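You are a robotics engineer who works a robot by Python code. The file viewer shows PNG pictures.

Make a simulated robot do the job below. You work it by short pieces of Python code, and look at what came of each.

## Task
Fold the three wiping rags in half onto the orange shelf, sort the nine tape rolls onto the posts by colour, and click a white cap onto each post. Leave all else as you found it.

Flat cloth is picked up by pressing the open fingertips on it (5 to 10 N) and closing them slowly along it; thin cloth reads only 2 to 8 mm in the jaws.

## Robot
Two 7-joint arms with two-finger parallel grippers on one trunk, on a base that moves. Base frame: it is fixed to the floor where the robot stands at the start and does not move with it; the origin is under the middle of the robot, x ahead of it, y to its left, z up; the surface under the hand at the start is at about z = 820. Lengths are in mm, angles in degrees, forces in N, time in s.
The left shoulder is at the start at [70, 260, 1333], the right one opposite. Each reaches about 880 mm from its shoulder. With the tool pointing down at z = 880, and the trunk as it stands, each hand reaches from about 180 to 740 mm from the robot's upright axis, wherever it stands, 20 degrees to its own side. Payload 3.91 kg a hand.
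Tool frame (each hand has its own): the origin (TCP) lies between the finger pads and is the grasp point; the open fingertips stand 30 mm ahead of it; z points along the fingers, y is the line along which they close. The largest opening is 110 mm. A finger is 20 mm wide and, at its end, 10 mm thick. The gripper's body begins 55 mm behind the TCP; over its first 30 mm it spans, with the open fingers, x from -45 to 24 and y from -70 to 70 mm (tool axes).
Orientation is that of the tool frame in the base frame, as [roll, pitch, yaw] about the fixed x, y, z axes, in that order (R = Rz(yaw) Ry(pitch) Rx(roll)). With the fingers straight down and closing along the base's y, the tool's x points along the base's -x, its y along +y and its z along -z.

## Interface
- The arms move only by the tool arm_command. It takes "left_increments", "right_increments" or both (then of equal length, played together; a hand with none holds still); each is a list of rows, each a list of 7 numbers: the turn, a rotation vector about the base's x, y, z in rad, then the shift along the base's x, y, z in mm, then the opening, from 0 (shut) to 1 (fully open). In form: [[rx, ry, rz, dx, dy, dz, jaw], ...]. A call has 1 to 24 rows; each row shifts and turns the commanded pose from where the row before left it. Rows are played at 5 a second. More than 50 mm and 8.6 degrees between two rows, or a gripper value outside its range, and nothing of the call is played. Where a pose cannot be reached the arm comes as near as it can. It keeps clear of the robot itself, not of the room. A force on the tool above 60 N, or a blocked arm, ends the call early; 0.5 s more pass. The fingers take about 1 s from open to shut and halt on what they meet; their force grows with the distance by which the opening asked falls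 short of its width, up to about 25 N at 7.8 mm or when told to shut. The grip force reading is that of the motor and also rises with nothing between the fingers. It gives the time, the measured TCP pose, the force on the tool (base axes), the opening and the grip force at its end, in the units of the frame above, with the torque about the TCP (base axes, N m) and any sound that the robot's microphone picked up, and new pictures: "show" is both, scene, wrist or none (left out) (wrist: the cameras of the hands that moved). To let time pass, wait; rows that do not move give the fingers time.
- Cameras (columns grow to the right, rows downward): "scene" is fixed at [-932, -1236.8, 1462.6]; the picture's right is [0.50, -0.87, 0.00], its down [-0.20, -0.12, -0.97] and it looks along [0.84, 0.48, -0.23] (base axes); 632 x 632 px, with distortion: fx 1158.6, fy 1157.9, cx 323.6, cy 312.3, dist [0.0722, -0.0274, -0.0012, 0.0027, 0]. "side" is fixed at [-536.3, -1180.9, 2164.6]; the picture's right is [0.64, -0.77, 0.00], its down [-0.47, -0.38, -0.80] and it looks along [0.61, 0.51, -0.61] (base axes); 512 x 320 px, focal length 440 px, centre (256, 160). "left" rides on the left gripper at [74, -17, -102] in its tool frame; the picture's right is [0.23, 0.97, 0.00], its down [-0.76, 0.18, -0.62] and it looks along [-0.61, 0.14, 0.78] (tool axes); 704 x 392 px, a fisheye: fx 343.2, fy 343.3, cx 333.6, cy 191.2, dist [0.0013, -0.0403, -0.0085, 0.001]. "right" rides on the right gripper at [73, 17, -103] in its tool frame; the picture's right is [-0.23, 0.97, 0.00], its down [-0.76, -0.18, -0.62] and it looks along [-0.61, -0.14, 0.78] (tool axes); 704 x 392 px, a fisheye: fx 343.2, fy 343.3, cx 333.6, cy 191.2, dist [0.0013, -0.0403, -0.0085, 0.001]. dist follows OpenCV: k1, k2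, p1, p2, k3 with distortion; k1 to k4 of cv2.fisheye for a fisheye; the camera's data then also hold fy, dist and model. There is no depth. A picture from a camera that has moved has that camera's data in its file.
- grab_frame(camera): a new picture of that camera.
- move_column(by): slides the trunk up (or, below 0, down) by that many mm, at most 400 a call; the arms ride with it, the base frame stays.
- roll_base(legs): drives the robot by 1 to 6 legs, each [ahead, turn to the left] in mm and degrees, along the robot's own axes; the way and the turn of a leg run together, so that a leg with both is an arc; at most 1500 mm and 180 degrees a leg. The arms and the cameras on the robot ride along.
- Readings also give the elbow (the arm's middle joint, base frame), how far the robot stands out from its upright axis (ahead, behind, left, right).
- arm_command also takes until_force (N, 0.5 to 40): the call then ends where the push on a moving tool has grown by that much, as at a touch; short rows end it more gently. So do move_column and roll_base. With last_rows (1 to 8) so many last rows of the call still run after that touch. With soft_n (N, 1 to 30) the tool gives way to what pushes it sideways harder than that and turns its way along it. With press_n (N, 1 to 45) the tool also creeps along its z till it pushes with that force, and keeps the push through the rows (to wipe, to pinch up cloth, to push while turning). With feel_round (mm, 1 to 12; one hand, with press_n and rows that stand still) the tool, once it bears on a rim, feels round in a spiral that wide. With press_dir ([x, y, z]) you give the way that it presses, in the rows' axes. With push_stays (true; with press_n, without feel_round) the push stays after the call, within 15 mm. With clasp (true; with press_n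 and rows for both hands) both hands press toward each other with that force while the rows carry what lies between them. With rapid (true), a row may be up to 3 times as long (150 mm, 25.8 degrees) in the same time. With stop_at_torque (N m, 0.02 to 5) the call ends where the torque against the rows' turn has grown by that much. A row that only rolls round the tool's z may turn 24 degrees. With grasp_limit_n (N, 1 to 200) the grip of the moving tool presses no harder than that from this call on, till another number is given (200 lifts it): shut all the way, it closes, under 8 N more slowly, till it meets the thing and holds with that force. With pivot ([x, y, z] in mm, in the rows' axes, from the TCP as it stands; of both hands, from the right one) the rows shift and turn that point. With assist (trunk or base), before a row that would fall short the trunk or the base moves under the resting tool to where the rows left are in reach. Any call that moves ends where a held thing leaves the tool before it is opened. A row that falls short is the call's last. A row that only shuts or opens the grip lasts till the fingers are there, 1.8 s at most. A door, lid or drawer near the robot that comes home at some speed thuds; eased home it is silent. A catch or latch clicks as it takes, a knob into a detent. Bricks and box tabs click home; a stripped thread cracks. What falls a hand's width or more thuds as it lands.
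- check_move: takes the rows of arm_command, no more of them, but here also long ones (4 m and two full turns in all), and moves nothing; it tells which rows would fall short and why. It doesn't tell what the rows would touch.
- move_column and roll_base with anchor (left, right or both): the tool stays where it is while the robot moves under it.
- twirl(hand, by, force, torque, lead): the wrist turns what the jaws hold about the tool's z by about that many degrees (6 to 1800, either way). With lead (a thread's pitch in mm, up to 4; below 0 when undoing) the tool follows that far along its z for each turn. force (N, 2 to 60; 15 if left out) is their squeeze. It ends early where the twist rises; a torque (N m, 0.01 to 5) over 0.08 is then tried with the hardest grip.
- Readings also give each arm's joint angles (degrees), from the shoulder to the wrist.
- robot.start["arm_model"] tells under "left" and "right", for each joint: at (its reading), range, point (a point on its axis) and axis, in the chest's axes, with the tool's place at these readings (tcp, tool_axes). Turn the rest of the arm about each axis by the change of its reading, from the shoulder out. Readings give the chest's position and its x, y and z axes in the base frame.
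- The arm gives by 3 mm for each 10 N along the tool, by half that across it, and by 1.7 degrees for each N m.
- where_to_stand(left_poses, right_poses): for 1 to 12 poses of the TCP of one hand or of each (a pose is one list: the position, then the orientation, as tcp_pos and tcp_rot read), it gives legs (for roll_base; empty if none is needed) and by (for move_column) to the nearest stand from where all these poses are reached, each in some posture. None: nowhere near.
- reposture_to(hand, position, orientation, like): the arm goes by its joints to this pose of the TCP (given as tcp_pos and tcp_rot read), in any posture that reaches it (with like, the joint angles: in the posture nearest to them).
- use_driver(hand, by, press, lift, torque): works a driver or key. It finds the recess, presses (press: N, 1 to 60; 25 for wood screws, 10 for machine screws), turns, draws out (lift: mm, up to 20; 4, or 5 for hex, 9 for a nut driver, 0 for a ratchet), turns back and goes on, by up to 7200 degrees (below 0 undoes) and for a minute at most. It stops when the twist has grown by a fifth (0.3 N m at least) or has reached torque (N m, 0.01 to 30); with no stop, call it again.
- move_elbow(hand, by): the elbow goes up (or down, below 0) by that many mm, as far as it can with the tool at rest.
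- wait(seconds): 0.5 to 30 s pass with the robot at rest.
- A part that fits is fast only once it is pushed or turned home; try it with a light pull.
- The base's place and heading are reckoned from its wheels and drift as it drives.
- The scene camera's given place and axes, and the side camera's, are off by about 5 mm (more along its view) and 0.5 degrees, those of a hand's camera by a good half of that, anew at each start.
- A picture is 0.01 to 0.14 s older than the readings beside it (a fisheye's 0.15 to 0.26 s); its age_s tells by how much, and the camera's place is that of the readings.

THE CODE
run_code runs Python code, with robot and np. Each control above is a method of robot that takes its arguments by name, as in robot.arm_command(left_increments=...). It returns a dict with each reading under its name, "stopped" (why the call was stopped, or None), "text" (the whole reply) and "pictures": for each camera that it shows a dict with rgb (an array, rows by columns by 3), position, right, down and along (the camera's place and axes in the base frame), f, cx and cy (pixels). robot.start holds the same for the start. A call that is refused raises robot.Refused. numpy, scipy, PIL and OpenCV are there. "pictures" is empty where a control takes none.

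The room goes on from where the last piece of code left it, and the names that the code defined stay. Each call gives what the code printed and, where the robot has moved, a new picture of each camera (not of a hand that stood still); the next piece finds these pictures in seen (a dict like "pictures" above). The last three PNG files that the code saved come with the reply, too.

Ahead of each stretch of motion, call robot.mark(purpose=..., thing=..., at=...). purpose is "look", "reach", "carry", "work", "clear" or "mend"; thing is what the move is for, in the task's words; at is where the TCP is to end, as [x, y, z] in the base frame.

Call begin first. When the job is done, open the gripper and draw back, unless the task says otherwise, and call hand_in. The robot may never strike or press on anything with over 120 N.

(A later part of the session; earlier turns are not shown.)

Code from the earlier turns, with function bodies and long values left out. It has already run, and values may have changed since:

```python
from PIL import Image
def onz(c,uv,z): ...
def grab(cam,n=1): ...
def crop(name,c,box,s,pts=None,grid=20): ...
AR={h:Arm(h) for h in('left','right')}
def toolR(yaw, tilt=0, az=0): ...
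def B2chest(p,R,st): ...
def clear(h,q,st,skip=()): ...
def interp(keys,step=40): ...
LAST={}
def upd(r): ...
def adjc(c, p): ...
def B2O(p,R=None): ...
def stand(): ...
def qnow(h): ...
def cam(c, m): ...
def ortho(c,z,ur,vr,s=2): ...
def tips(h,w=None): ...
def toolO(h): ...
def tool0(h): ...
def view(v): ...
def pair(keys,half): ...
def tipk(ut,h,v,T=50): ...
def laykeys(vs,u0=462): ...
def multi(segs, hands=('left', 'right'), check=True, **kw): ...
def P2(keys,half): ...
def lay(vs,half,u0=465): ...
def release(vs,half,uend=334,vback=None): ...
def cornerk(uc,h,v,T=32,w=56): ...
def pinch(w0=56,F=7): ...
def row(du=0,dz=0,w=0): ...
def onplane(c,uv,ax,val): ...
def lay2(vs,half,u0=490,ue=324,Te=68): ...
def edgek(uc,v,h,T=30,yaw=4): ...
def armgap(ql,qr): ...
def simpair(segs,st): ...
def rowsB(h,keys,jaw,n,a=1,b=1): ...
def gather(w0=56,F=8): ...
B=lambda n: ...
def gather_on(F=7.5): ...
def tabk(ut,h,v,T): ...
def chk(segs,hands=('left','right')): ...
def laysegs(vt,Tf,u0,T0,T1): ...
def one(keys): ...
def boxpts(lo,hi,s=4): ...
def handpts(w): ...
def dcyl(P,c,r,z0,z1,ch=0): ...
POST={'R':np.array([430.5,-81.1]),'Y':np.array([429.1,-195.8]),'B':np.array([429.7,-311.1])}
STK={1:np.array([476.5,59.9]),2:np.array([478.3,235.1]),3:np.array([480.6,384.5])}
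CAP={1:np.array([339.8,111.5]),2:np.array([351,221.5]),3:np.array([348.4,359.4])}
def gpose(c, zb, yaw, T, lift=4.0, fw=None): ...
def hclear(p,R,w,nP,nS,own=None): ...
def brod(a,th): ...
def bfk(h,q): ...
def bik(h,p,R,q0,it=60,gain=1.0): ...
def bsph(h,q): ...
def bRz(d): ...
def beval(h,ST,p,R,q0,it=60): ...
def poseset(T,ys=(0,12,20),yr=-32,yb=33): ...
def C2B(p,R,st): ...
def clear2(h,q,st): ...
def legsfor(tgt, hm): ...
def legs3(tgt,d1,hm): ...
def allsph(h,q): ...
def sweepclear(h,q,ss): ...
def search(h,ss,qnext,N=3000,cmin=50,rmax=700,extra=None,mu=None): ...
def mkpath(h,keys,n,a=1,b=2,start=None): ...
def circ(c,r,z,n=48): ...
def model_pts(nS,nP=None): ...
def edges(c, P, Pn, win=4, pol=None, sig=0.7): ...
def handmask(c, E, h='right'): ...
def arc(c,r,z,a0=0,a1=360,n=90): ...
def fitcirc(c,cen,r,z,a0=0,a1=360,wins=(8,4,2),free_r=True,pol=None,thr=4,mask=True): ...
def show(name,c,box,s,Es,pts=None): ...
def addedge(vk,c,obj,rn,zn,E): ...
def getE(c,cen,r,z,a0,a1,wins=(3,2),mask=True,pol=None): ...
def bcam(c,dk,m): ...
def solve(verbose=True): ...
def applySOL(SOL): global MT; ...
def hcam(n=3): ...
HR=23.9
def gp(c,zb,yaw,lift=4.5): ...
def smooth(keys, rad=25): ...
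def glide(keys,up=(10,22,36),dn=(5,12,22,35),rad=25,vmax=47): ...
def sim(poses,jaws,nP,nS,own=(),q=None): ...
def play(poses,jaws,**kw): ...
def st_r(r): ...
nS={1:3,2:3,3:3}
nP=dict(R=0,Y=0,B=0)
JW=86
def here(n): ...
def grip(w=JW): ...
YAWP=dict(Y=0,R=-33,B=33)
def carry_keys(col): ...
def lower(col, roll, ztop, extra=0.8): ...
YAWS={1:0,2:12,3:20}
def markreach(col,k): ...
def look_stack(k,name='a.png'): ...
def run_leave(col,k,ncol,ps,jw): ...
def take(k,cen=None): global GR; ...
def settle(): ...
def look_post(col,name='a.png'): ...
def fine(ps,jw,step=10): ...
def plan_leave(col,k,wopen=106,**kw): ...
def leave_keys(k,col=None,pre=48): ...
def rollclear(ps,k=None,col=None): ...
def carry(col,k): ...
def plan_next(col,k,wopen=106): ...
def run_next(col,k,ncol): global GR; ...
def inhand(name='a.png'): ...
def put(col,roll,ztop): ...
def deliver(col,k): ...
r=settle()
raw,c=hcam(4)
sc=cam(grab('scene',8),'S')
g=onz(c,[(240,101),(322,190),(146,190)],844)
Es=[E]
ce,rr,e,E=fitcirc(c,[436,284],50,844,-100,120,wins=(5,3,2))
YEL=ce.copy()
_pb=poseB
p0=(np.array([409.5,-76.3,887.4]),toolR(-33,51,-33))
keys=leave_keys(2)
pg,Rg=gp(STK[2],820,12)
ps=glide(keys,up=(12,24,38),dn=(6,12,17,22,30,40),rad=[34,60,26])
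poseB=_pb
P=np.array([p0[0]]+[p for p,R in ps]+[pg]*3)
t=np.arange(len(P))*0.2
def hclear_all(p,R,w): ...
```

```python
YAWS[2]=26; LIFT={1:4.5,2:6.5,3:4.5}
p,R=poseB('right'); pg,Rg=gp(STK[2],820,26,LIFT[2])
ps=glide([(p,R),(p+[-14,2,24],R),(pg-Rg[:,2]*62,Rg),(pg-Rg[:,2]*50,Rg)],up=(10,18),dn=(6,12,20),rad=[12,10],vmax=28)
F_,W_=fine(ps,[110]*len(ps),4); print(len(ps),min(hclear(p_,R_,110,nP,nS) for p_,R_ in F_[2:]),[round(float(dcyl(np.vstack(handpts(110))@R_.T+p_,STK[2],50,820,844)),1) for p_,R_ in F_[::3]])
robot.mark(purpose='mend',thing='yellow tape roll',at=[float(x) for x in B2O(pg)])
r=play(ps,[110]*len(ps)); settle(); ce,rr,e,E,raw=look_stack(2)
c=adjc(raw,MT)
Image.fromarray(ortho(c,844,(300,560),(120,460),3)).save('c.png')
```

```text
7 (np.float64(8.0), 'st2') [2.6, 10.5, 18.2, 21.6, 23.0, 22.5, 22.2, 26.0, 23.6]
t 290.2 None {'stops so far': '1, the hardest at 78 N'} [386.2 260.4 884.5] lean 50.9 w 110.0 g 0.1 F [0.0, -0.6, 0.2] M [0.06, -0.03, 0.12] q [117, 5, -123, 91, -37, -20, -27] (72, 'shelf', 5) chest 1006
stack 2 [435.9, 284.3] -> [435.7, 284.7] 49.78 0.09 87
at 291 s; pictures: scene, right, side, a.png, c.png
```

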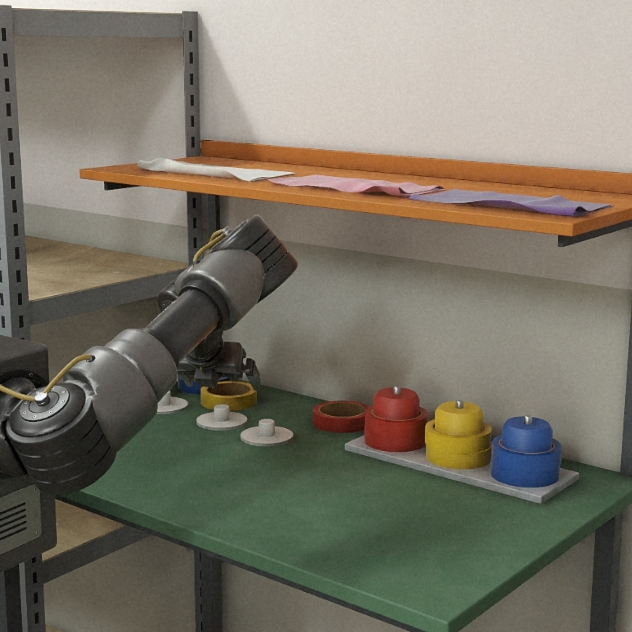

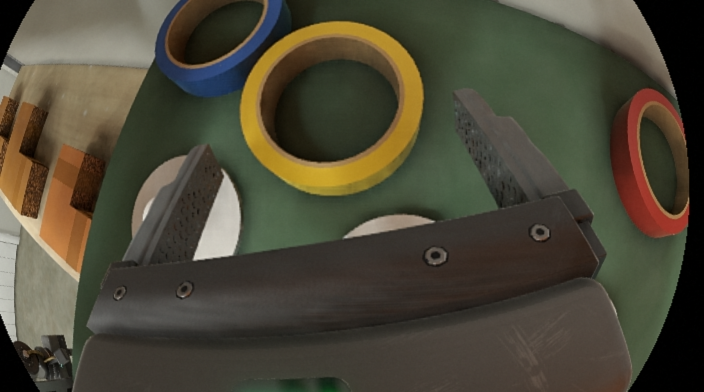

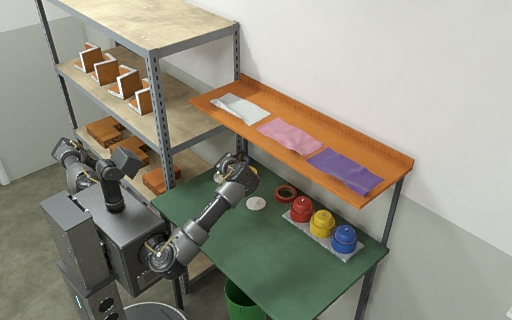

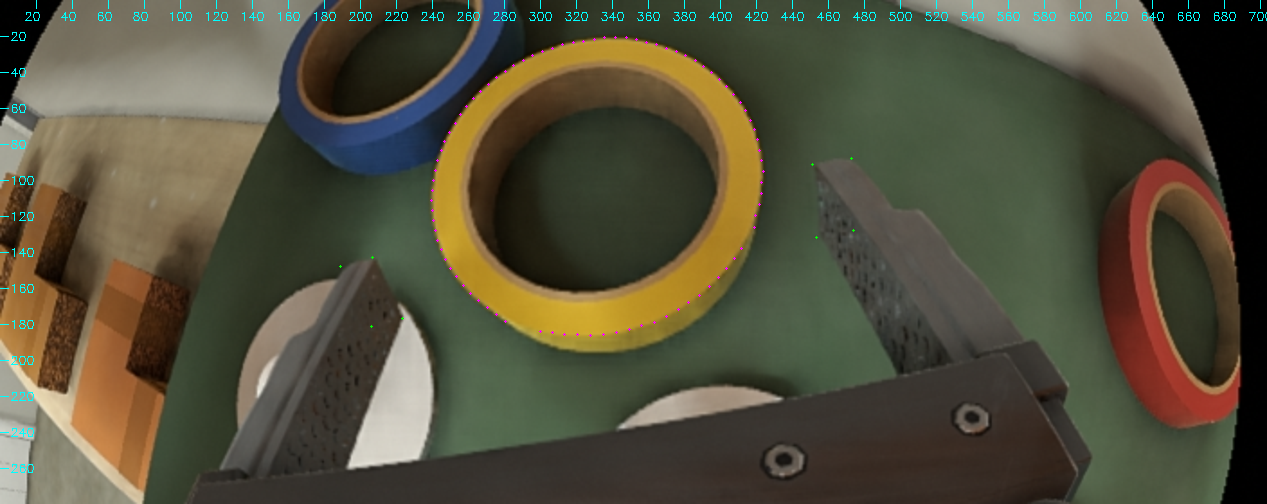

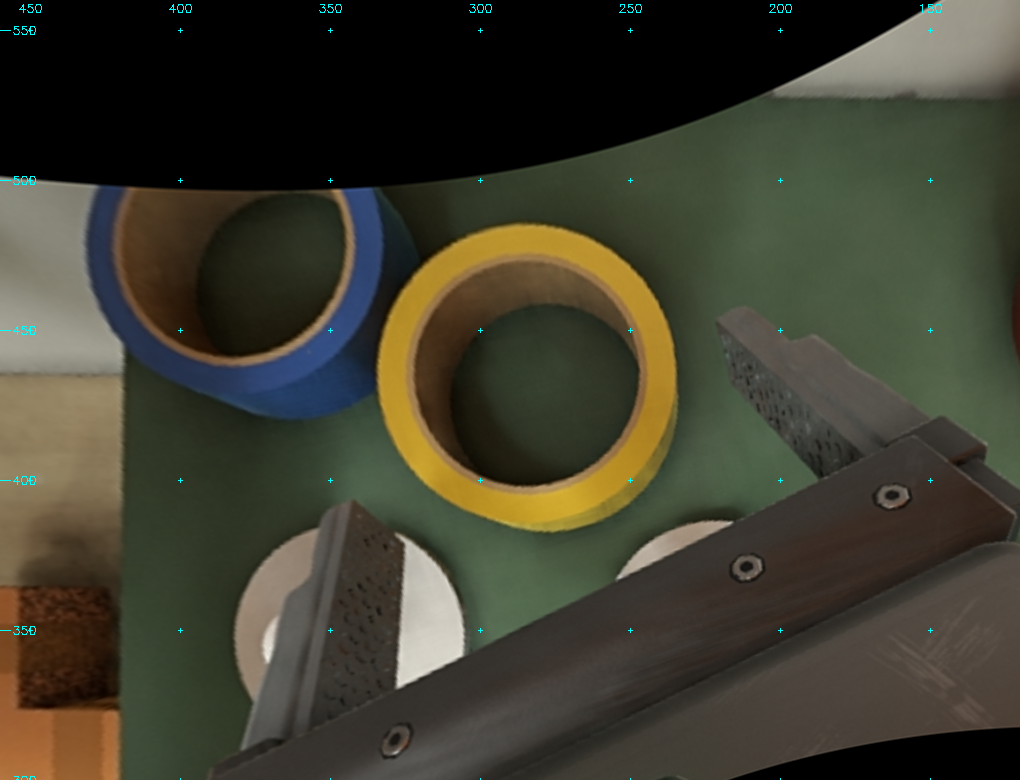

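```python
def take(k,cen=None):
    global GR
    cen=STK[k] if cen is None else cen
    pg,Rg=gp(cen,820+HR*(nS[k]-1),YAWS[k],LIFT[k]); p,R=poseB('right')
    ps=glide([(p,R),(pg-Rg[:,2]*34,Rg),(pg,Rg)],up=(10,14),dn=(5,10,14),rad=8,vmax=14)
    ps+=[ps[-1]]*3; jw=[110]*(len(ps)-2)+[JW]*2
    r=play(ps,jw); assert not r['stopped'] and 93<LAST['right_width']<98.5 and LAST['right_grip_force']>15
    nS[k]-=1; p,R=poseB('right'); GR=R.T@(np.r_[cen,820+HR*(nS[k]+1)]-p)
STK[2]=np.array([435.8,284.6]); ZH=933.5
take(2); top,a=inhand(); deliver('Y',2); ZH=931
ps,jw,ok=plan_leave('Y',3)
```

```text
t 293.0 None {'right_mean force': [0.06, -0.34, -0.03], 'stops so far': '1, the hardest at 78 N'} [421.4 277.4 852.9] lean 50.9 w 96.6 g 25.6 F [0.0, -0.2, -0.1] M [0.1, -0.05, 0.1] q [112, 0, -125, 80, -32, -17, -31] (80, 'shelf', 5) chest 1006
roll expected [435.8, 284.6, 843.9] seen [436.1, 284.1] 49.7 0.07 45
{'n': 16, 'ok': True, 'arm': (19, 'shelf', 10), 'hand': (14.4, 'cap2'), 'q': array([112.,  58., -96.,  93., -60., -18., -57.])} (7.4, 'st3')
t 296.6 None {'stops so far': '1, the hardest at 78 N'} [ 405.3 -199.4  965.2] lean 51.4 w 96.6 g 24.9 F [0.3, -0.6, -1.1] M [0.06, -0.04, 0.13] q [127, 55, -122, 95, -48, -13, -51] (40, 'shelf', 10) chest 1005
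roll expected [421.5, -199.0, 956.3] seen [421.9, -199.5] 49.73 0.08 43
{'n': 6, 'ok': True, 'arm': (43, 'shelf', 10), 'hand': (8.5, 'rollB'), 'q': array([ 109.,   60., -102.,   96.,  -51.,  -21.,  -57.])}
t 298.2 None {'stops so far': '1, the hardest at 78 N'} [ 406.  -198.5  913.4] lean 51.4 w 96.6 g 24.9 F [0.3, -0.5, 0.3] M [0.02, 0.04, 0.1] q [122, 56, -124, 97, -42, -17, -51] (83, 'shelf', 10) chest 1006
{'n': 20, 'ok': True, 'arm': (37, 'shelf', 10), 'hand': (8.3, 'rollB'), 'q': array([ 99.,  -7., -95.,  59., -50., -23., -53.])} fine (np.float64(8.3), 'rollB') own roll 2.5
at 298 s; pictures: scene, right, side
```

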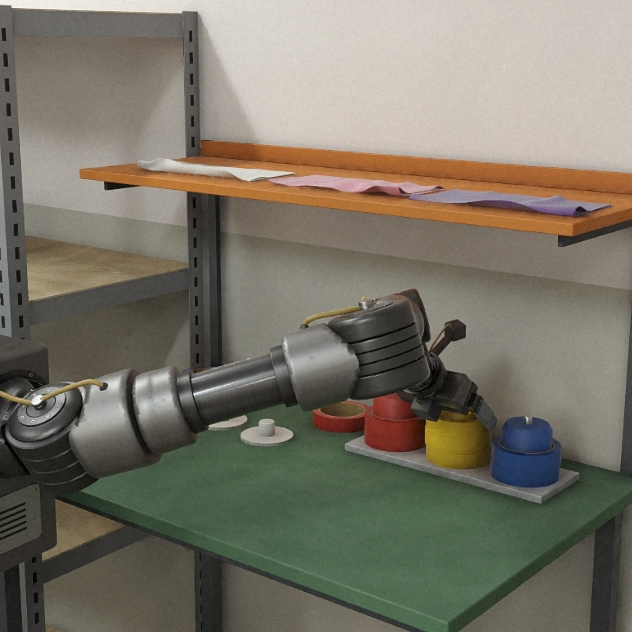

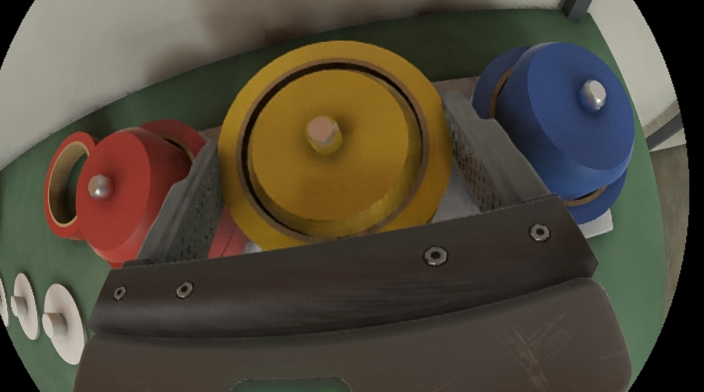

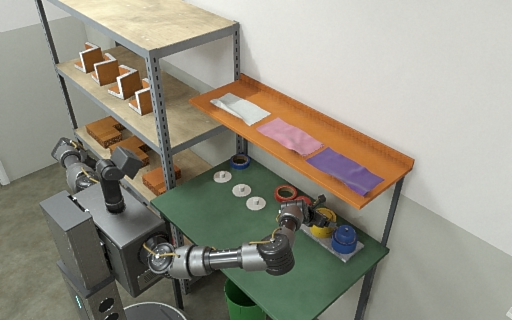

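```python
print([(y,hclear(*gp(STK[3],820,y,5),110,dict(R=2,Y=3,B=2),{1:1,2:0,3:0})) for y in(20,26)],[(y,hclear(*gp(STK[1],820,y,5),110,dict(R=2,Y=3,B=3),{1:0,2:0,3:0})) for y in(-12,-6,0)])
LIFT[3]=LIFT[1]=5
assert ok
r=run_leave('Y',3,'B',ps,jw); assert not r['stopped']; settle(); ce,rr,e,E,raw=look_stack(3)
```

```text
[(20, (np.float64(23.0), 'cap3')), (26, (np.float64(21.0), 'cap3'))] [(-12, (np.float64(25.9), 'rollR')), (-6, (np.float64(23.4), 'rollR')), (0, (np.float64(19.2), 'rollR'))]
t 299.0 None {'right_mean force': [0.34, -0.45, 0.4], 'stops so far': '1, the hardest at 78 N'} [ 406.  -198.5  912.2] lean 51.3 w 106.4 g 0.1 F [0.2, -0.6, 0.1] M [0.06, -0.01, 0.12] q [122, 56, -124, 97, -42, -17, -51] (83, 'shelf', 10) chest 1006
t 303.0 None {'stops so far': '1, the hardest at 78 N'} [430.6 360.3 881.7] lean 50.8 w 109.5 g 0.1 F [-0.1, -0.7, 0.2] M [0.08, -0.04, 0.12] q [107, -10, -115, 61, -42, -12, -37] (80, 'rackmid', 14) chest 1006
stack 3 [479.0, 382.9] -> [479.1, 383.1] 49.86 0.1 73
at 304 s; pictures: scene, right, side, a.png
```

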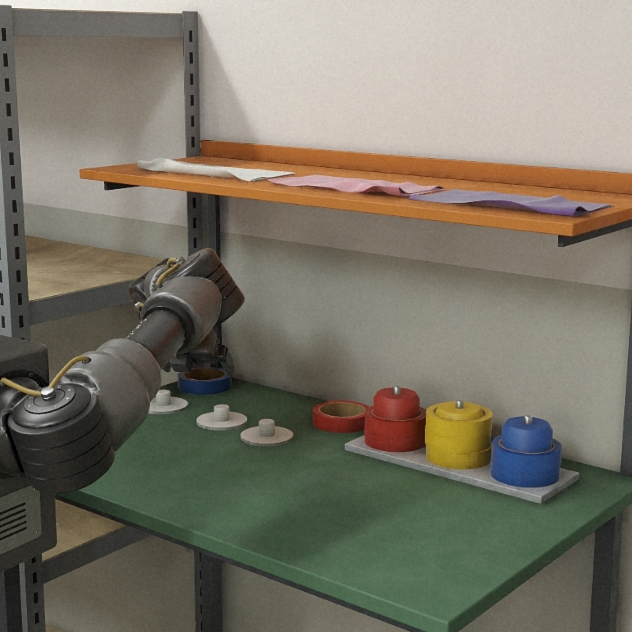

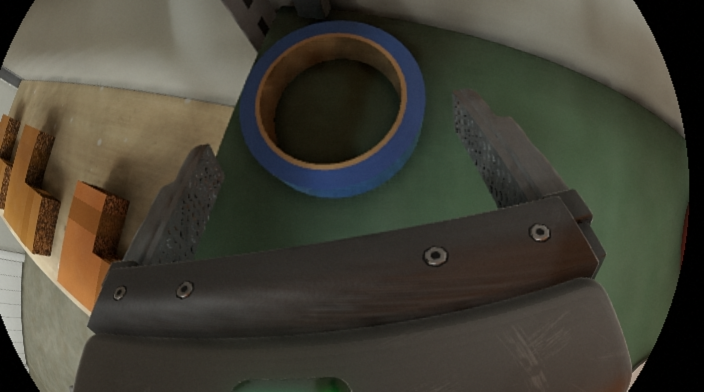

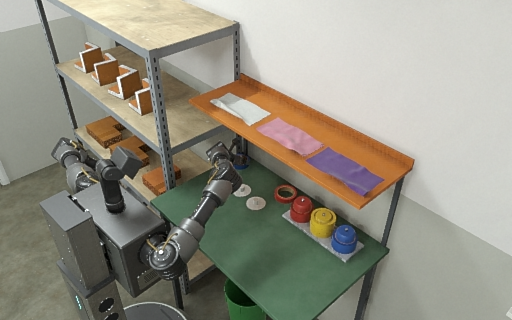

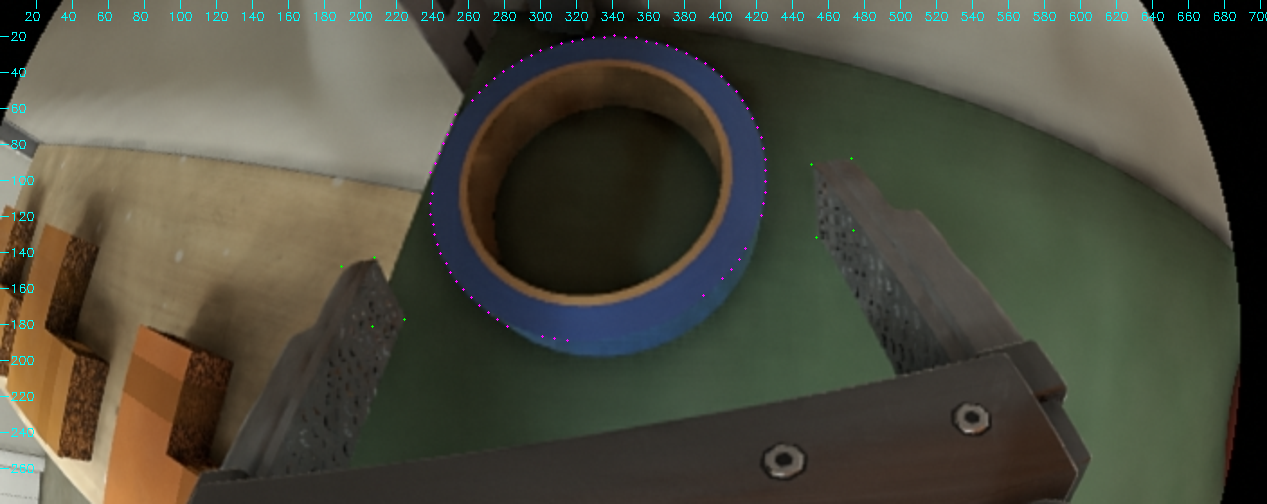

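```python
ZH=932
take(3,ce); top,a=inhand(); deliver('B',3)
YAWS[1]=-6
ps,jw,ok=plan_leave('B',1); assert ok
r=run_leave('B',1,'R',ps,jw); assert not r['stopped']; settle(); ce,rr,e,E,raw=look_stack(1)
```

```text
t 305.8 None {'right_mean force': [-0.01, -0.56, 0.27], 'stops so far': '1, the hardest at 78 N'} [464.7 375.4 851.7] lean 50.9 w 97.2 g 25.2 F [0.2, -0.9, 0.6] M [0.1, 0.02, 0.11] q [101, -16, -118, 44, -37, -5, -44] (87, 'wall', 13) chest 1006
roll expected [479.1, 383.1, 843.9] seen [479.5, 382.5] 49.66 0.08 44
{'n': 21, 'ok': True, 'arm': (21, 'shelf', 10), 'hand': (19.6, 'postR'), 'q': array([ 112.,   59., -100.,   51.,  -59.,   32., -115.])} (8.5, 'pinB')
t 310.4 None {'stops so far': '1, the hardest at 78 N'} [ 405.7 -323.5  963.2] lean 51.0 w 97.2 g 24.5 F [0.2, -0.8, -0.6] M [0.08, -0.01, 0.13] q [123, 59, -125, 59, -40, 39, -100] (43, 'shelf', 10) chest 1006
roll expected [419.1, -314.2, 955.4] seen [419.7, -315.0] 49.6 0.07 45
{'n': 6, 'ok': True, 'arm': (45, 'shelf', 10), 'hand': (11.2, 'rollY'), 'q': array([ 109.,   62., -107.,   59.,  -46.,   32., -109.])}
t 311.9 None {'stops so far': '1, the hardest at 78 N'} [ 406.7 -321.4  912.2] lean 51.0 w 97.2 g 25.4 F [0.2, -0.6, -0.3] M [0.07, 0.03, 0.11] q [116, 62, -123, 62, -35, 35, -100] (87, 'brR', 10) chest 1006
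{'n': 17, 'ok': True, 'arm': (42, 'shelf', 10), 'hand': (8.4, 'rollY'), 'q': array([ 109.,   21., -109.,   93.,  -68.,  -33.,  -12.])} fine (np.float64(8.4), 'rollY') own roll 2.3
t 312.7 None {'right_mean force': [0.36, -0.51, -0.05], 'stops so far': '1, the hardest at 78 N'} [ 406.8 -321.4  912. ] lean 51.0 w 106.1 g 0.1 F [0.3, -0.5, 0.0] M [0.08, -0.03, 0.11] q [116, 62, -123, 62, -35, 35, -100] (87, 'brR', 10) chest 1006
t 316.2 None {'stops so far': '1, the hardest at 78 N'} [415.5  61.2 881.4] lean 50.9 w 110.0 g 0.0 F [0.3, -0.5, 0.0] M [0.05, 0.0, 0.11] q [113, 19, -116, 94, -63, -30, -9] (84, 'shelf', 5) chest 1005
stack 1 [469.3, 55.9] -> [468.6, 55.8] 49.81 0.08 88
at 317 s; pictures: scene, right, side, a.png
```

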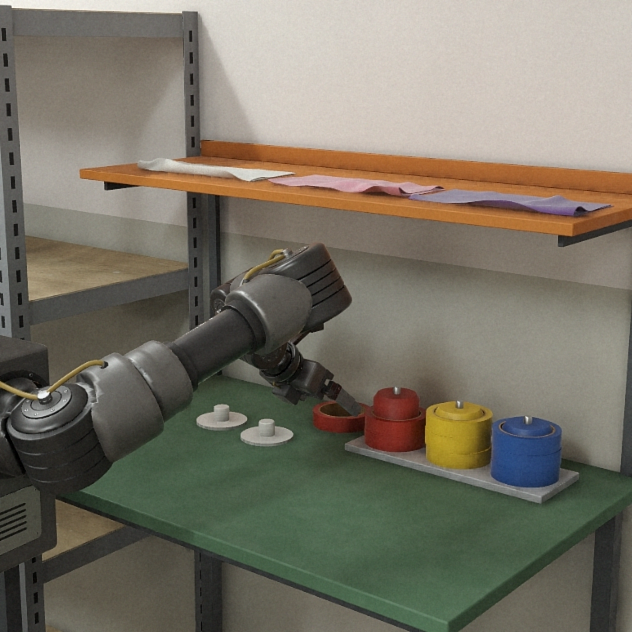

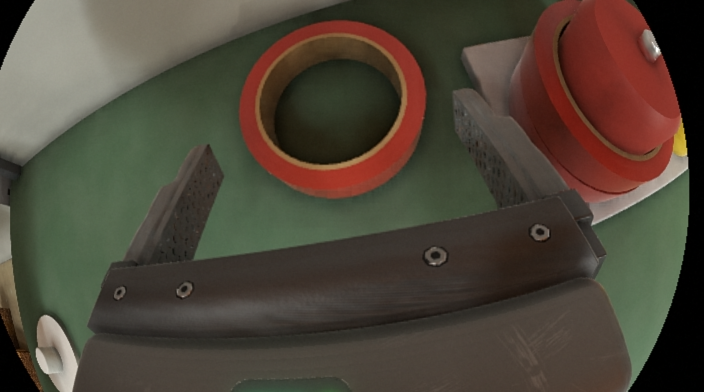

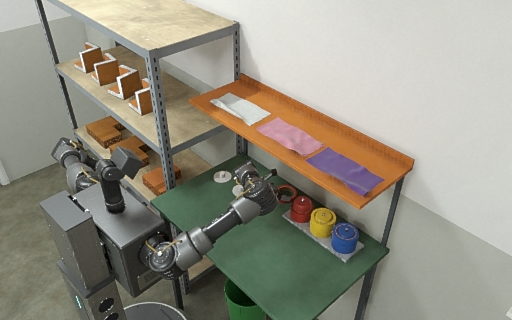

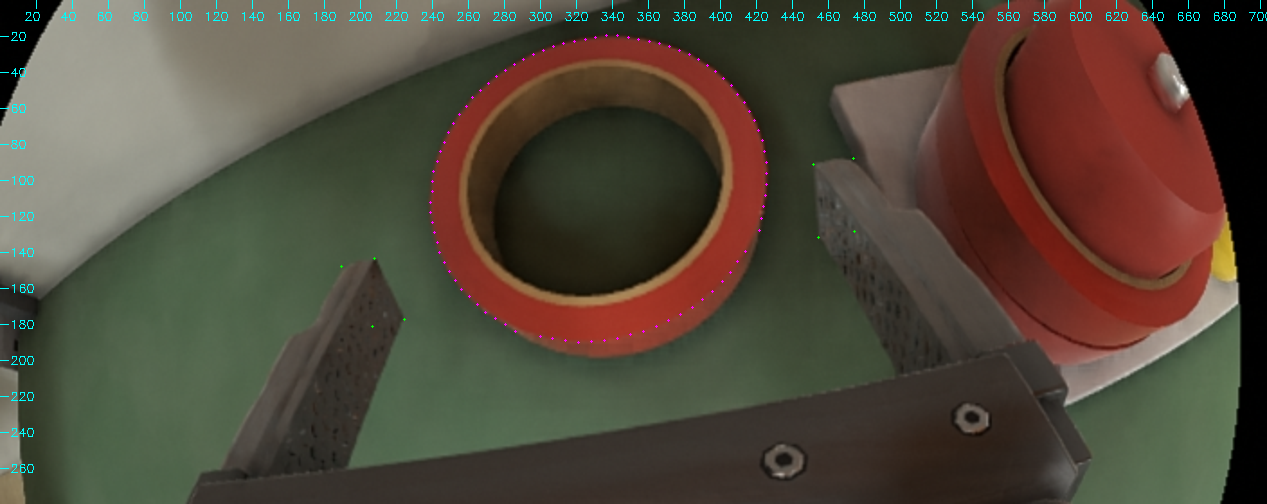

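```python
def carry_keys(col):
    p,R=poseB('right'); ph,Rh=gp(POST[col],ZH,YAWP[col]); zc=ph[2]
    d=ph-p; d[2]=0; d/=np.linalg.norm(d)
    return [(p,R),(p+[0,0,14],R),(np.r_[(p+d*14+[-8,0,0])[:2],zc+2],R),(ph,Rh)]
ZH=931.5
take(1,ce); top,a=inhand(); deliver('R',1)
raw,c=hcam(3)
```

```text
t 318.7 None {'right_mean force': [0.33, -0.46, 0.21], 'stops so far': '1, the hardest at 78 N'} [452.7  57.5 851.9] lean 50.9 w 97.2 g 25.3 F [0.6, -0.5, 0.7] M [0.02, -0.04, 0.13] q [109, 18, -119, 85, -55, -29, -16] (91, 'shelf', 5) chest 1005
roll expected [468.6, 55.8, 843.9] seen [469.0, 55.7] 49.69 0.07 45
{'n': 10, 'ok': True, 'arm': (10, 'shelf', 10), 'hand': (14.6, 'postR'), 'q': array([ 123.,   22., -121.,   88.,  -80.,  -20.,    7.])} (7.8, 'pinR')
t 321.2 None {'stops so far': '1, the hardest at 78 N'} [408.6 -75.4 962.6] lean 51.1 w 97.2 g 25.2 F [0.3, -0.2, -0.9] M [0.02, -0.01, 0.06] q [126, 21, -127, 89, -76, -17, 9] (16, 'shelf', 10) chest 1006
roll expected [422.0, -84.2, 954.7] seen [422.5, -84.6] 49.6 0.08 46
{'n': 6, 'ok': True, 'arm': (20, 'shelf', 10), 'hand': (9.9, 'rollY'), 'q': array([ 119.,   22., -125.,   91.,  -76.,  -23.,   11.])}
t 323.0 None {'stops so far': '1, the hardest at 78 N'} [408.2 -75.2 911.8] lean 51.1 w 97.2 g 24.4 F [0.4, -0.1, -0.2] M [0.04, 0.04, 0.05] q [121, 21, -128, 91, -74, -22, 12] (64, 'shelf', 10) chest 1006
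at 323 s; pictures: scene, right, side
```

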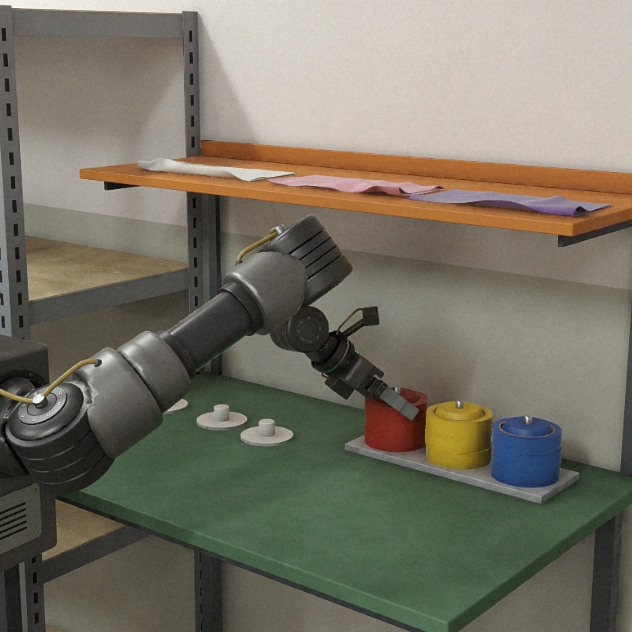

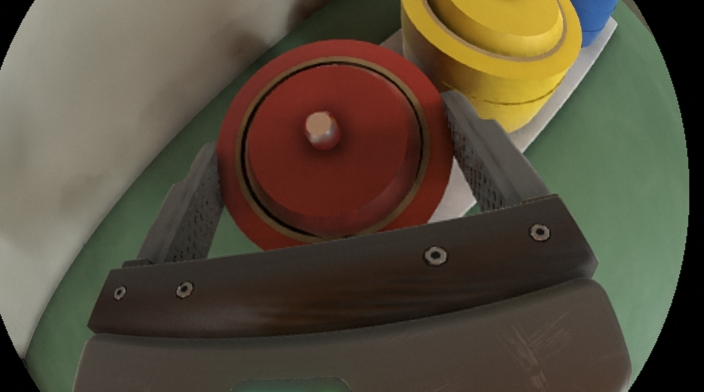

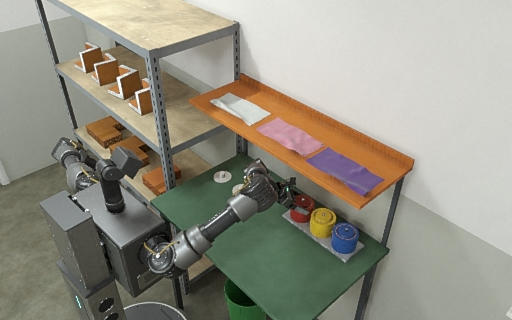

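```python
def follow(h,q,poses,st,gain=1.0,skip=()):
    # the real controller keeps joint 3 near -123 here
    a=AR[h]; log=[]; mid=a.rng.mean(1); hw=(a.rng[:,1]-a.rng[:,0])/2
    for p,R in poses:
        pc,Rc_=B2chest(p,R,st)
        for k in range(3):
            _,_,_,J=a.jac(q); N=np.eye(7)-np.linalg.pinv(J)@J; x=(q-mid)/hw
            g=-x**9*12*(np.arange(7)!=2); g[2]=(-121-q[2])*0.8; q,ok=a.ik(pc,Rc_,q+np.clip(N@g,-4,4),30)
        log.append((q.copy(),ok,clear(h,q,st,skip)))
    return log
def cp(c,zb,yaw,T,lift=2.0):
    # TCP pose for a cap with its underside at zb; the disc is 4.5 thick
    return gpose(c,zb+4.5,yaw,T,lift,10*np.cos(np.radians(T))+0.5)
for T in(40,45,48):
    for col in 'BYR':
        print(T,col,[(y,)+tuple((l[0].round().astype(int)[[2,4]].tolist(),l[2][0]) for l in [follow('right',qnow('right'),interp([poseB('right'),cp(POST[col],929,y,T)])+[cp(POST[col],929,y,T)]*3,stand(),skip=('posts','stacks','caps'))[-1]]) for y in(-15,0,15,30)])
sc=cam(grab('scene',10),'S'); crop('a.png',sc,(180,390,310,455),10)
```

```text
40 B [(-15, ([-121, -61], -6)), (0, ([-121, -57], 1)), (15, ([-121, -55], 1)), (30, ([-122, -58], -5))]
40 Y [(-15, ([-122, -64], -11)), (0, ([-121, -57], -3)), (15, ([-121, -52], 0)), (30, ([-121, -50], 0))]
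40 R [(-15, ([-122, -66], -12)), (0, ([-121, -58], -7)), (15, ([-121, -51], -3)), (30, ([-121, -46], -1))]
45 B [(-15, ([-121, -58], 13)), (0, ([-121, -52], 23)), (15, ([-121, -49], 24)), (30, ([-121, -51], 16))]
45 Y [(-15, ([-121, -62], 5)), (0, ([-121, -53], 16)), (15, ([-121, -47], 21)), (30, ([-121, -45], 19))]
45 R [(-15, ([-122, -65], 2)), (0, ([-121, -55], 9)), (15, ([-121, -47], 15)), (30, ([-121, -41], 17))]
48 B [(-15, ([-121, -56], 25)), (0, ([-121, -49], 37)), (15, ([-121, -46], 38)), (30, ([-121, -47], 30))]
48 Y [(-15, ([-121, -61], 15)), (0, ([-121, -51], 28)), (15, ([-121, -44], 34)), (30, ([-121, -41], 32))]
48 R [(-15, ([-122, -65], 11)), (0, ([-121, -54], 20)), (15, ([-121, -44], 27)), (30, ([-121, -38], 29))]
at 323 s; pictures: a.png
```

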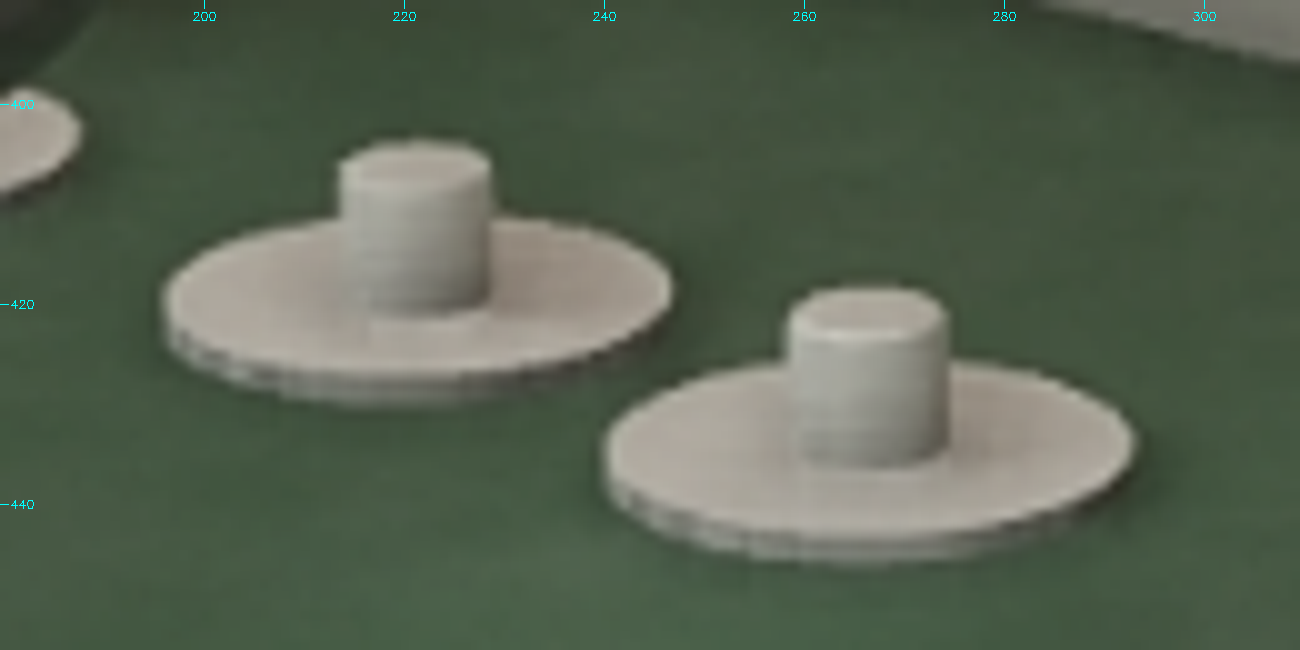

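```python
TC=48; YC={1:8,2:16,3:28}; YP=dict(B=5,Y=12,R=18); WC=46
def caps_clear(p,R,w,skip=()):
    P=np.vstack(handpts(w))@R.T+p; o={}
    for k,c_ in POST.items():
        o['post'+k]=min(dcyl(P,c_,36,830,911.5,5),dcyl(P,c_,6,900,923),dcyl(P,c_,50,830,903))
        if k in DONE and k not in skip: o['capon'+k]=min(dcyl(P,c_,43,911,916),dcyl(P,c_,13,911,939))
    for k,c_ in CAP.items():
        if k in LEFT and k not in skip: o['cap%d'%k]=min(dcyl(P,c_,43,820,824.5),dcyl(P,c_,13,820,848))
    k=min(o,key=o.get); return round(float(o[k]),1),k
def simc(ps,jw,skip=()):
    L=follow('right',qnow('right'),ps,stand(),skip=('posts','stacks','caps')); F_,W_=fine(ps,jw)
    return dict(n=len(ps),ok=all(l[1] for l in L),arm=min(l[2] for l in L),hand=min(caps_clear(p,R,w,skip) for (p,R),w in zip(F_,W_)),q=L[-1][0].round())
DONE=[]; LEFT=[1,2,3]
p,R=poseB('right'); f=R[:,2]*[1,1,0]; f/=np.linalg.norm(f); pg,Rg=cp(CAP[1],820,YC[1],TC)
a=p-f*80; a[2]=945; b=pg-Rg[:,2]*72; e=pg-Rg[:,2]*48
ps=glide([(p,R),(a,R),(b,Rg),(e,Rg)],up=(12,24,38),dn=(7,16,28),rad=[30,20]); jw=list(np.interp(np.arange(len(ps)),[0,3,len(ps)-1],[106,106,WC]))
o=simc(ps,jw); print(o,[caps_clear(*q_,w) for q_,w in zip(ps,jw)])
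assert o['ok'] and o['arm'][0]>8 and o['hand'][0]>1.5
robot.mark(purpose='clear',thing='red tape roll',at=[float(x) for x in B2O(a)])
r=robot.arm_command(right_increments=[[0,0,0,0,0,0,106/110]]); upd(r); nP['R']+=1; assert LAST['right_width']>103
robot.mark(purpose='reach',thing='white cap',at=[float(x) for x in B2O(pg)])
r=play(ps,jw); settle()
def look_cap(k):
    raw,c=hcam(3); d=fitcirc(c,CAP[k],43,824,0,360,wins=(7,4,2)); kn=fitcirc(c,d[0],12,847,0,360,wins=(4,2,1.5),thr=1.5)
    print('cap',k,CAP[k].round(1).tolist(),'disc',d[0].round(1).tolist(),round(d[1],2),round(d[2],2),len(d[3]),'knob',kn[0].round(1).tolist(),round(kn[1],2),round(kn[2],2))
    show('a.png',c,(220,20,460,230),5,[d[3],kn[3]]); return d,kn
d,kn=look_cap(1)
```

```text
{'n': 11, 'ok': True, 'arm': (57, 'shelf', 10), 'hand': (2.8, 'postR'), 'q': array([ 125.,   18., -122.,  124.,  -61.,  -31.,    7.])} [(2.8, 'postR'), (8.4, 'postR'), (30.6, 'postR'), (46.8, 'postR'), (54.9, 'postR'), (48.6, 'cap1'), (41.3, 'cap1'), (45.2, 'cap1'), (48.6, 'cap1'), (37.0, 'cap1'), (29.3, 'cap1')]
t 326.1 None {'stops so far': '1, the hardest at 78 N'} [285.  102.7 885.7] lean 47.9 w 46.2 g 0.0 F [0.4, -0.6, 0.1] M [0.07, 0.0, 0.12] q [126, 18, -123, 124, -60, -30, 7] (92, 'shelf', 5) chest 1005
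cap 1 [335.1, 110.1] disc [334.3, 110.8] 43.09 0.11 61 knob [333.4, 110.9] 12.19 0.17
at 327 s; pictures: scene, right, side, a.png
```

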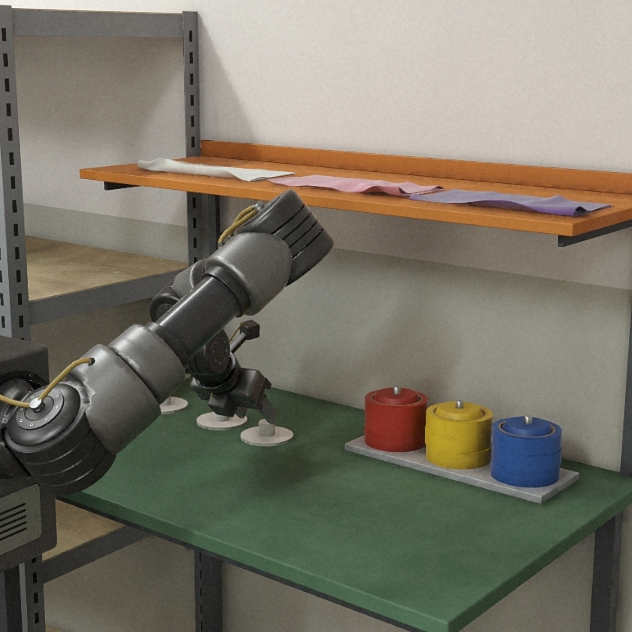

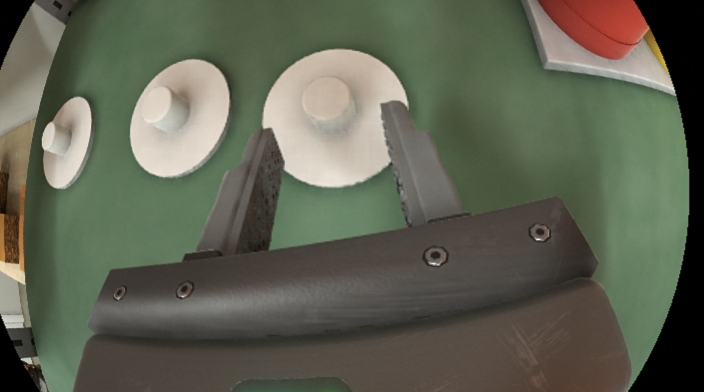

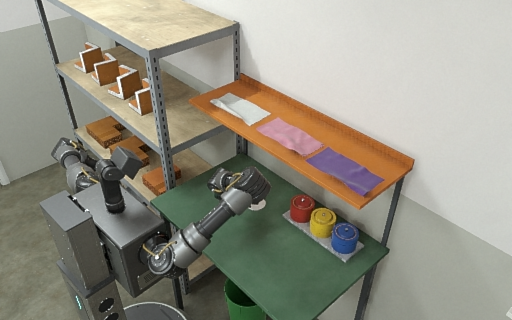

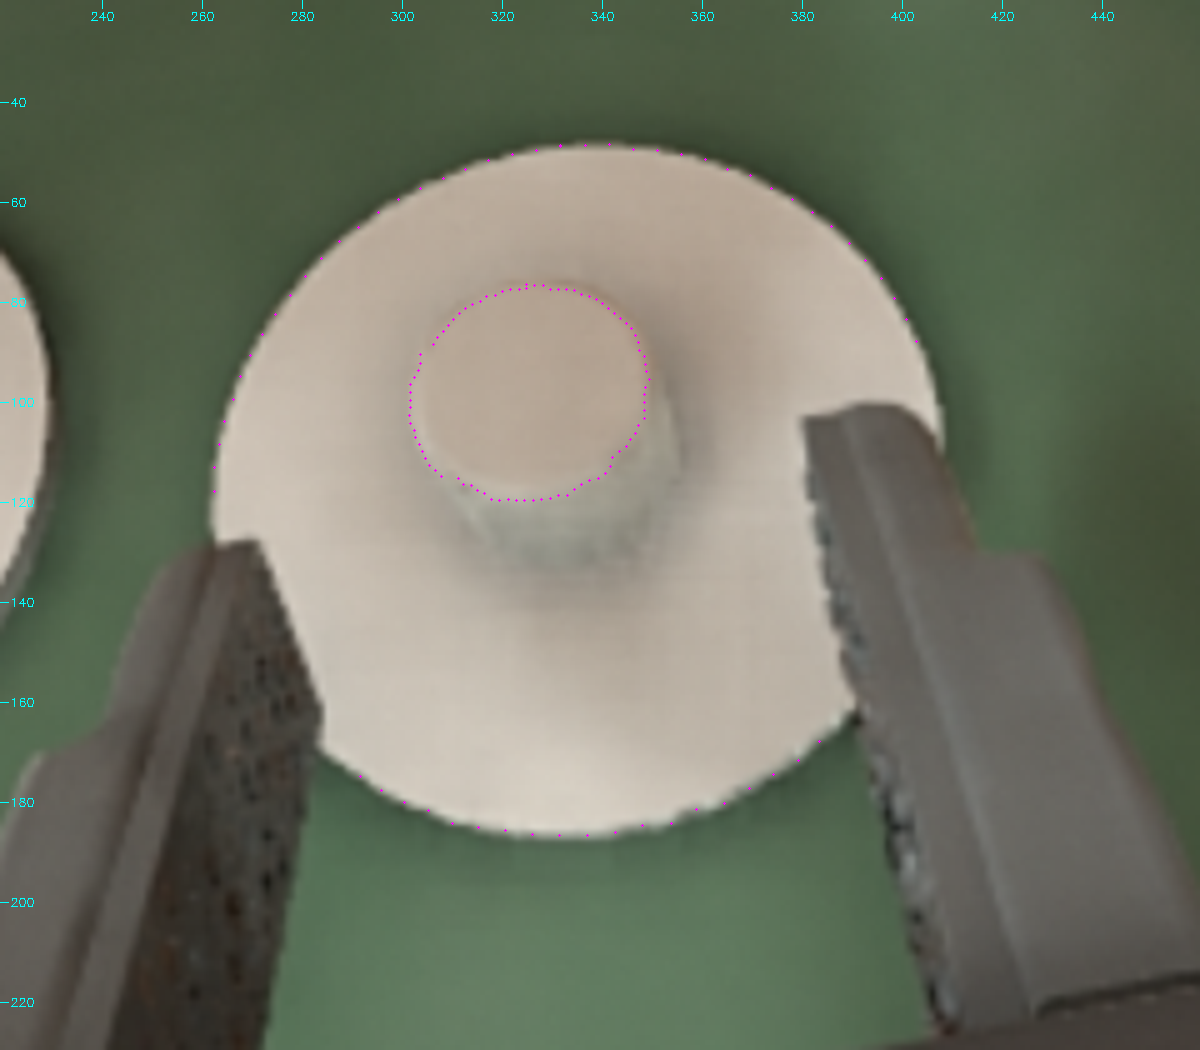

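```python
JC=0; ZC=930
def take_cap(k,cen):
    global GC
    pg,Rg=cp(cen,820,YC[k],TC); p,R=poseB('right')
    ps=glide([(p,R),(pg-Rg[:,2]*34,Rg),(pg,Rg)],up=(12,18),dn=(4,10,16),rad=8,vmax=18)
    jw=list(np.linspace(WC,38,len(ps)))+[38]; ps+=[ps[-1]]
    r=play(ps,jw); assert not r['stopped']
    r=robot.arm_command(right_increments=[[0,0,0,0,0,0,0]]*2); upd(r); st_r(r)
    assert 19<LAST['right_width']<29 and LAST['right_grip_force']>15
    LEFT.remove(k); p,R=poseB('right'); GC=R.T@(np.r_[cen,824]-p)   # centre of the disc's top face in the tool frame
def cap_pose(cen,zb,col):
    R=toolR(YP[col],TC,YP[col]); return np.r_[cen,zb+4]-R@GC,R
def capclear(ps):
    best=(1e9,'')
    for p,R in fine(ps,[0]*len(ps))[0]:
        t=p+R@GC; zb=t[2]-4
        things=[('pin'+j,POST[j],6,923) for j in POST]+[('post'+j,POST[j],36,911.5) for j in POST]+[('rolls'+j,POST[j],52,903) for j in POST]+[('knob%d'%j,CAP[j],13,848) for j in LEFT]+[('on'+j,POST[j],13,939) for j in DONE]+[('disc'+j,POST[j],43,916) for j in DONE]
        for n,c_,r_,z in things:
            a,b=np.linalg.norm(t[:2]-c_)-43-r_,zb-z; d=np.hypot(max(a,0),max(b,0))+min(max(a,b),0); best=min(best,(round(float(d),1),n))
    return best
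def carry_cap(col,off=(-25,55)):
    p,R=poseB('right'); e,Re=cap_pose(POST[col]+off,ZC,col)
    keys=[(p,R),(p+[0,0,22],R),(np.array([p[0]+4,p[1]-75,e[2]]),R),(e,Re)]
    ps=glide(keys,up=(8,18,30),dn=(5,14,28,40),rad=[12,45]); o=simc(ps,[26]*len(ps)); cc=capclear(ps); print(o,cc)
    assert o['ok'] and o['arm'][0]>10 and o['hand'][0]>6 and cc[0]>5.5
    robot.mark(purpose='carry',thing='white cap',at=[float(x) for x in B2O(cap_pose(POST[col],911.5,col)[0])])
    r=play(ps,[JC]*len(ps)); assert not r['stopped']
def look_pin(col):
    settle(); raw,c=hcam(4); p,R=poseB('right'); top=p+R@GC
    a=fitcirc(c,top[:2],43,top[2],0,360,wins=(5,3,2)); b=fitcirc(c,POST[col],4.6,922.5,0,360,wins=(4,2.5,1.5),thr=3,free_r=False); d=fitcirc(c,b[0],31.1,911.5,-200,10,wins=(1.5,1.2),thr=1.5,free_r=False)
    print('cap expected',top.round(1).tolist(),'seen',a[0].round(1).tolist(),round(a[1],2),round(a[2],2),len(a[3]),'| post model',POST[col].round(1).tolist(),'pin',b[0].round(1).tolist(),round(b[2],2),'top',d[0].round(1).tolist(),round(d[2],2),len(d[3]))
    show('a.png',c,(210,10,560,260),3.6,[a[3],b[3],d[3]]); return top,a,b,d,raw
take_cap(1,d[0]); carry_cap('B'); LP=look_pin('B')
sc=cam(grab('scene',8),'S'); crop('b.png',sc,(400,340,580,500),6)
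```

```text
t 328.2 None {'stops so far': '1, the hardest at 78 N'} [319.9 108.4 854.1] lean 47.9 w 37.2 g 0.0 F [0.1, -0.6, 0.0] M [0.07, -0.03, 0.12] q [119, 18, -124, 116, -56, -33, -1] (80, 'shelf', 5) chest 1005
t 329.2 None {'right_mean force': [0.19, -0.75, 0.08], 'stops so far': '1, the hardest at 78 N'} [320.1 108.7 854. ] lean 47.9 w 24.6 g 25.2 F [0.2, -0.8, 0.2] M [0.09, -0.03, 0.13] q [119, 18, -124, 116, -56, -33, -1] (80, 'shelf', 5) chest 1005
{'n': 14, 'ok': True, 'arm': (49, 'shelf', 10), 'hand': (24.6, 'postY'), 'q': array([ 129.,   63., -121.,   91.,  -50.,   -3.,  -64.])} (7.0, 'pinY')
t 332.5 None {'stops so far': '1, the hardest at 78 N'} [ 379.6 -260.2  963.3] lean 48.3 w 24.4 g 24.8 F [0.0, -0.5, -0.4] M [0.05, -0.04, 0.11] q [129, 63, -121, 91, -50, -3, -64] (52, 'shelf', 10) chest 1006
cap expected [394.3, -258.9, 934.0] seen [394.8, -259.1] 43.02 0.07 44 | post model [419.9, -313.7] pin [420.4, -314.3] 0.25 top [420.7, -314.5] 0.14 72
at 333 s; pictures: scene, right, side, a.png, b.png
```

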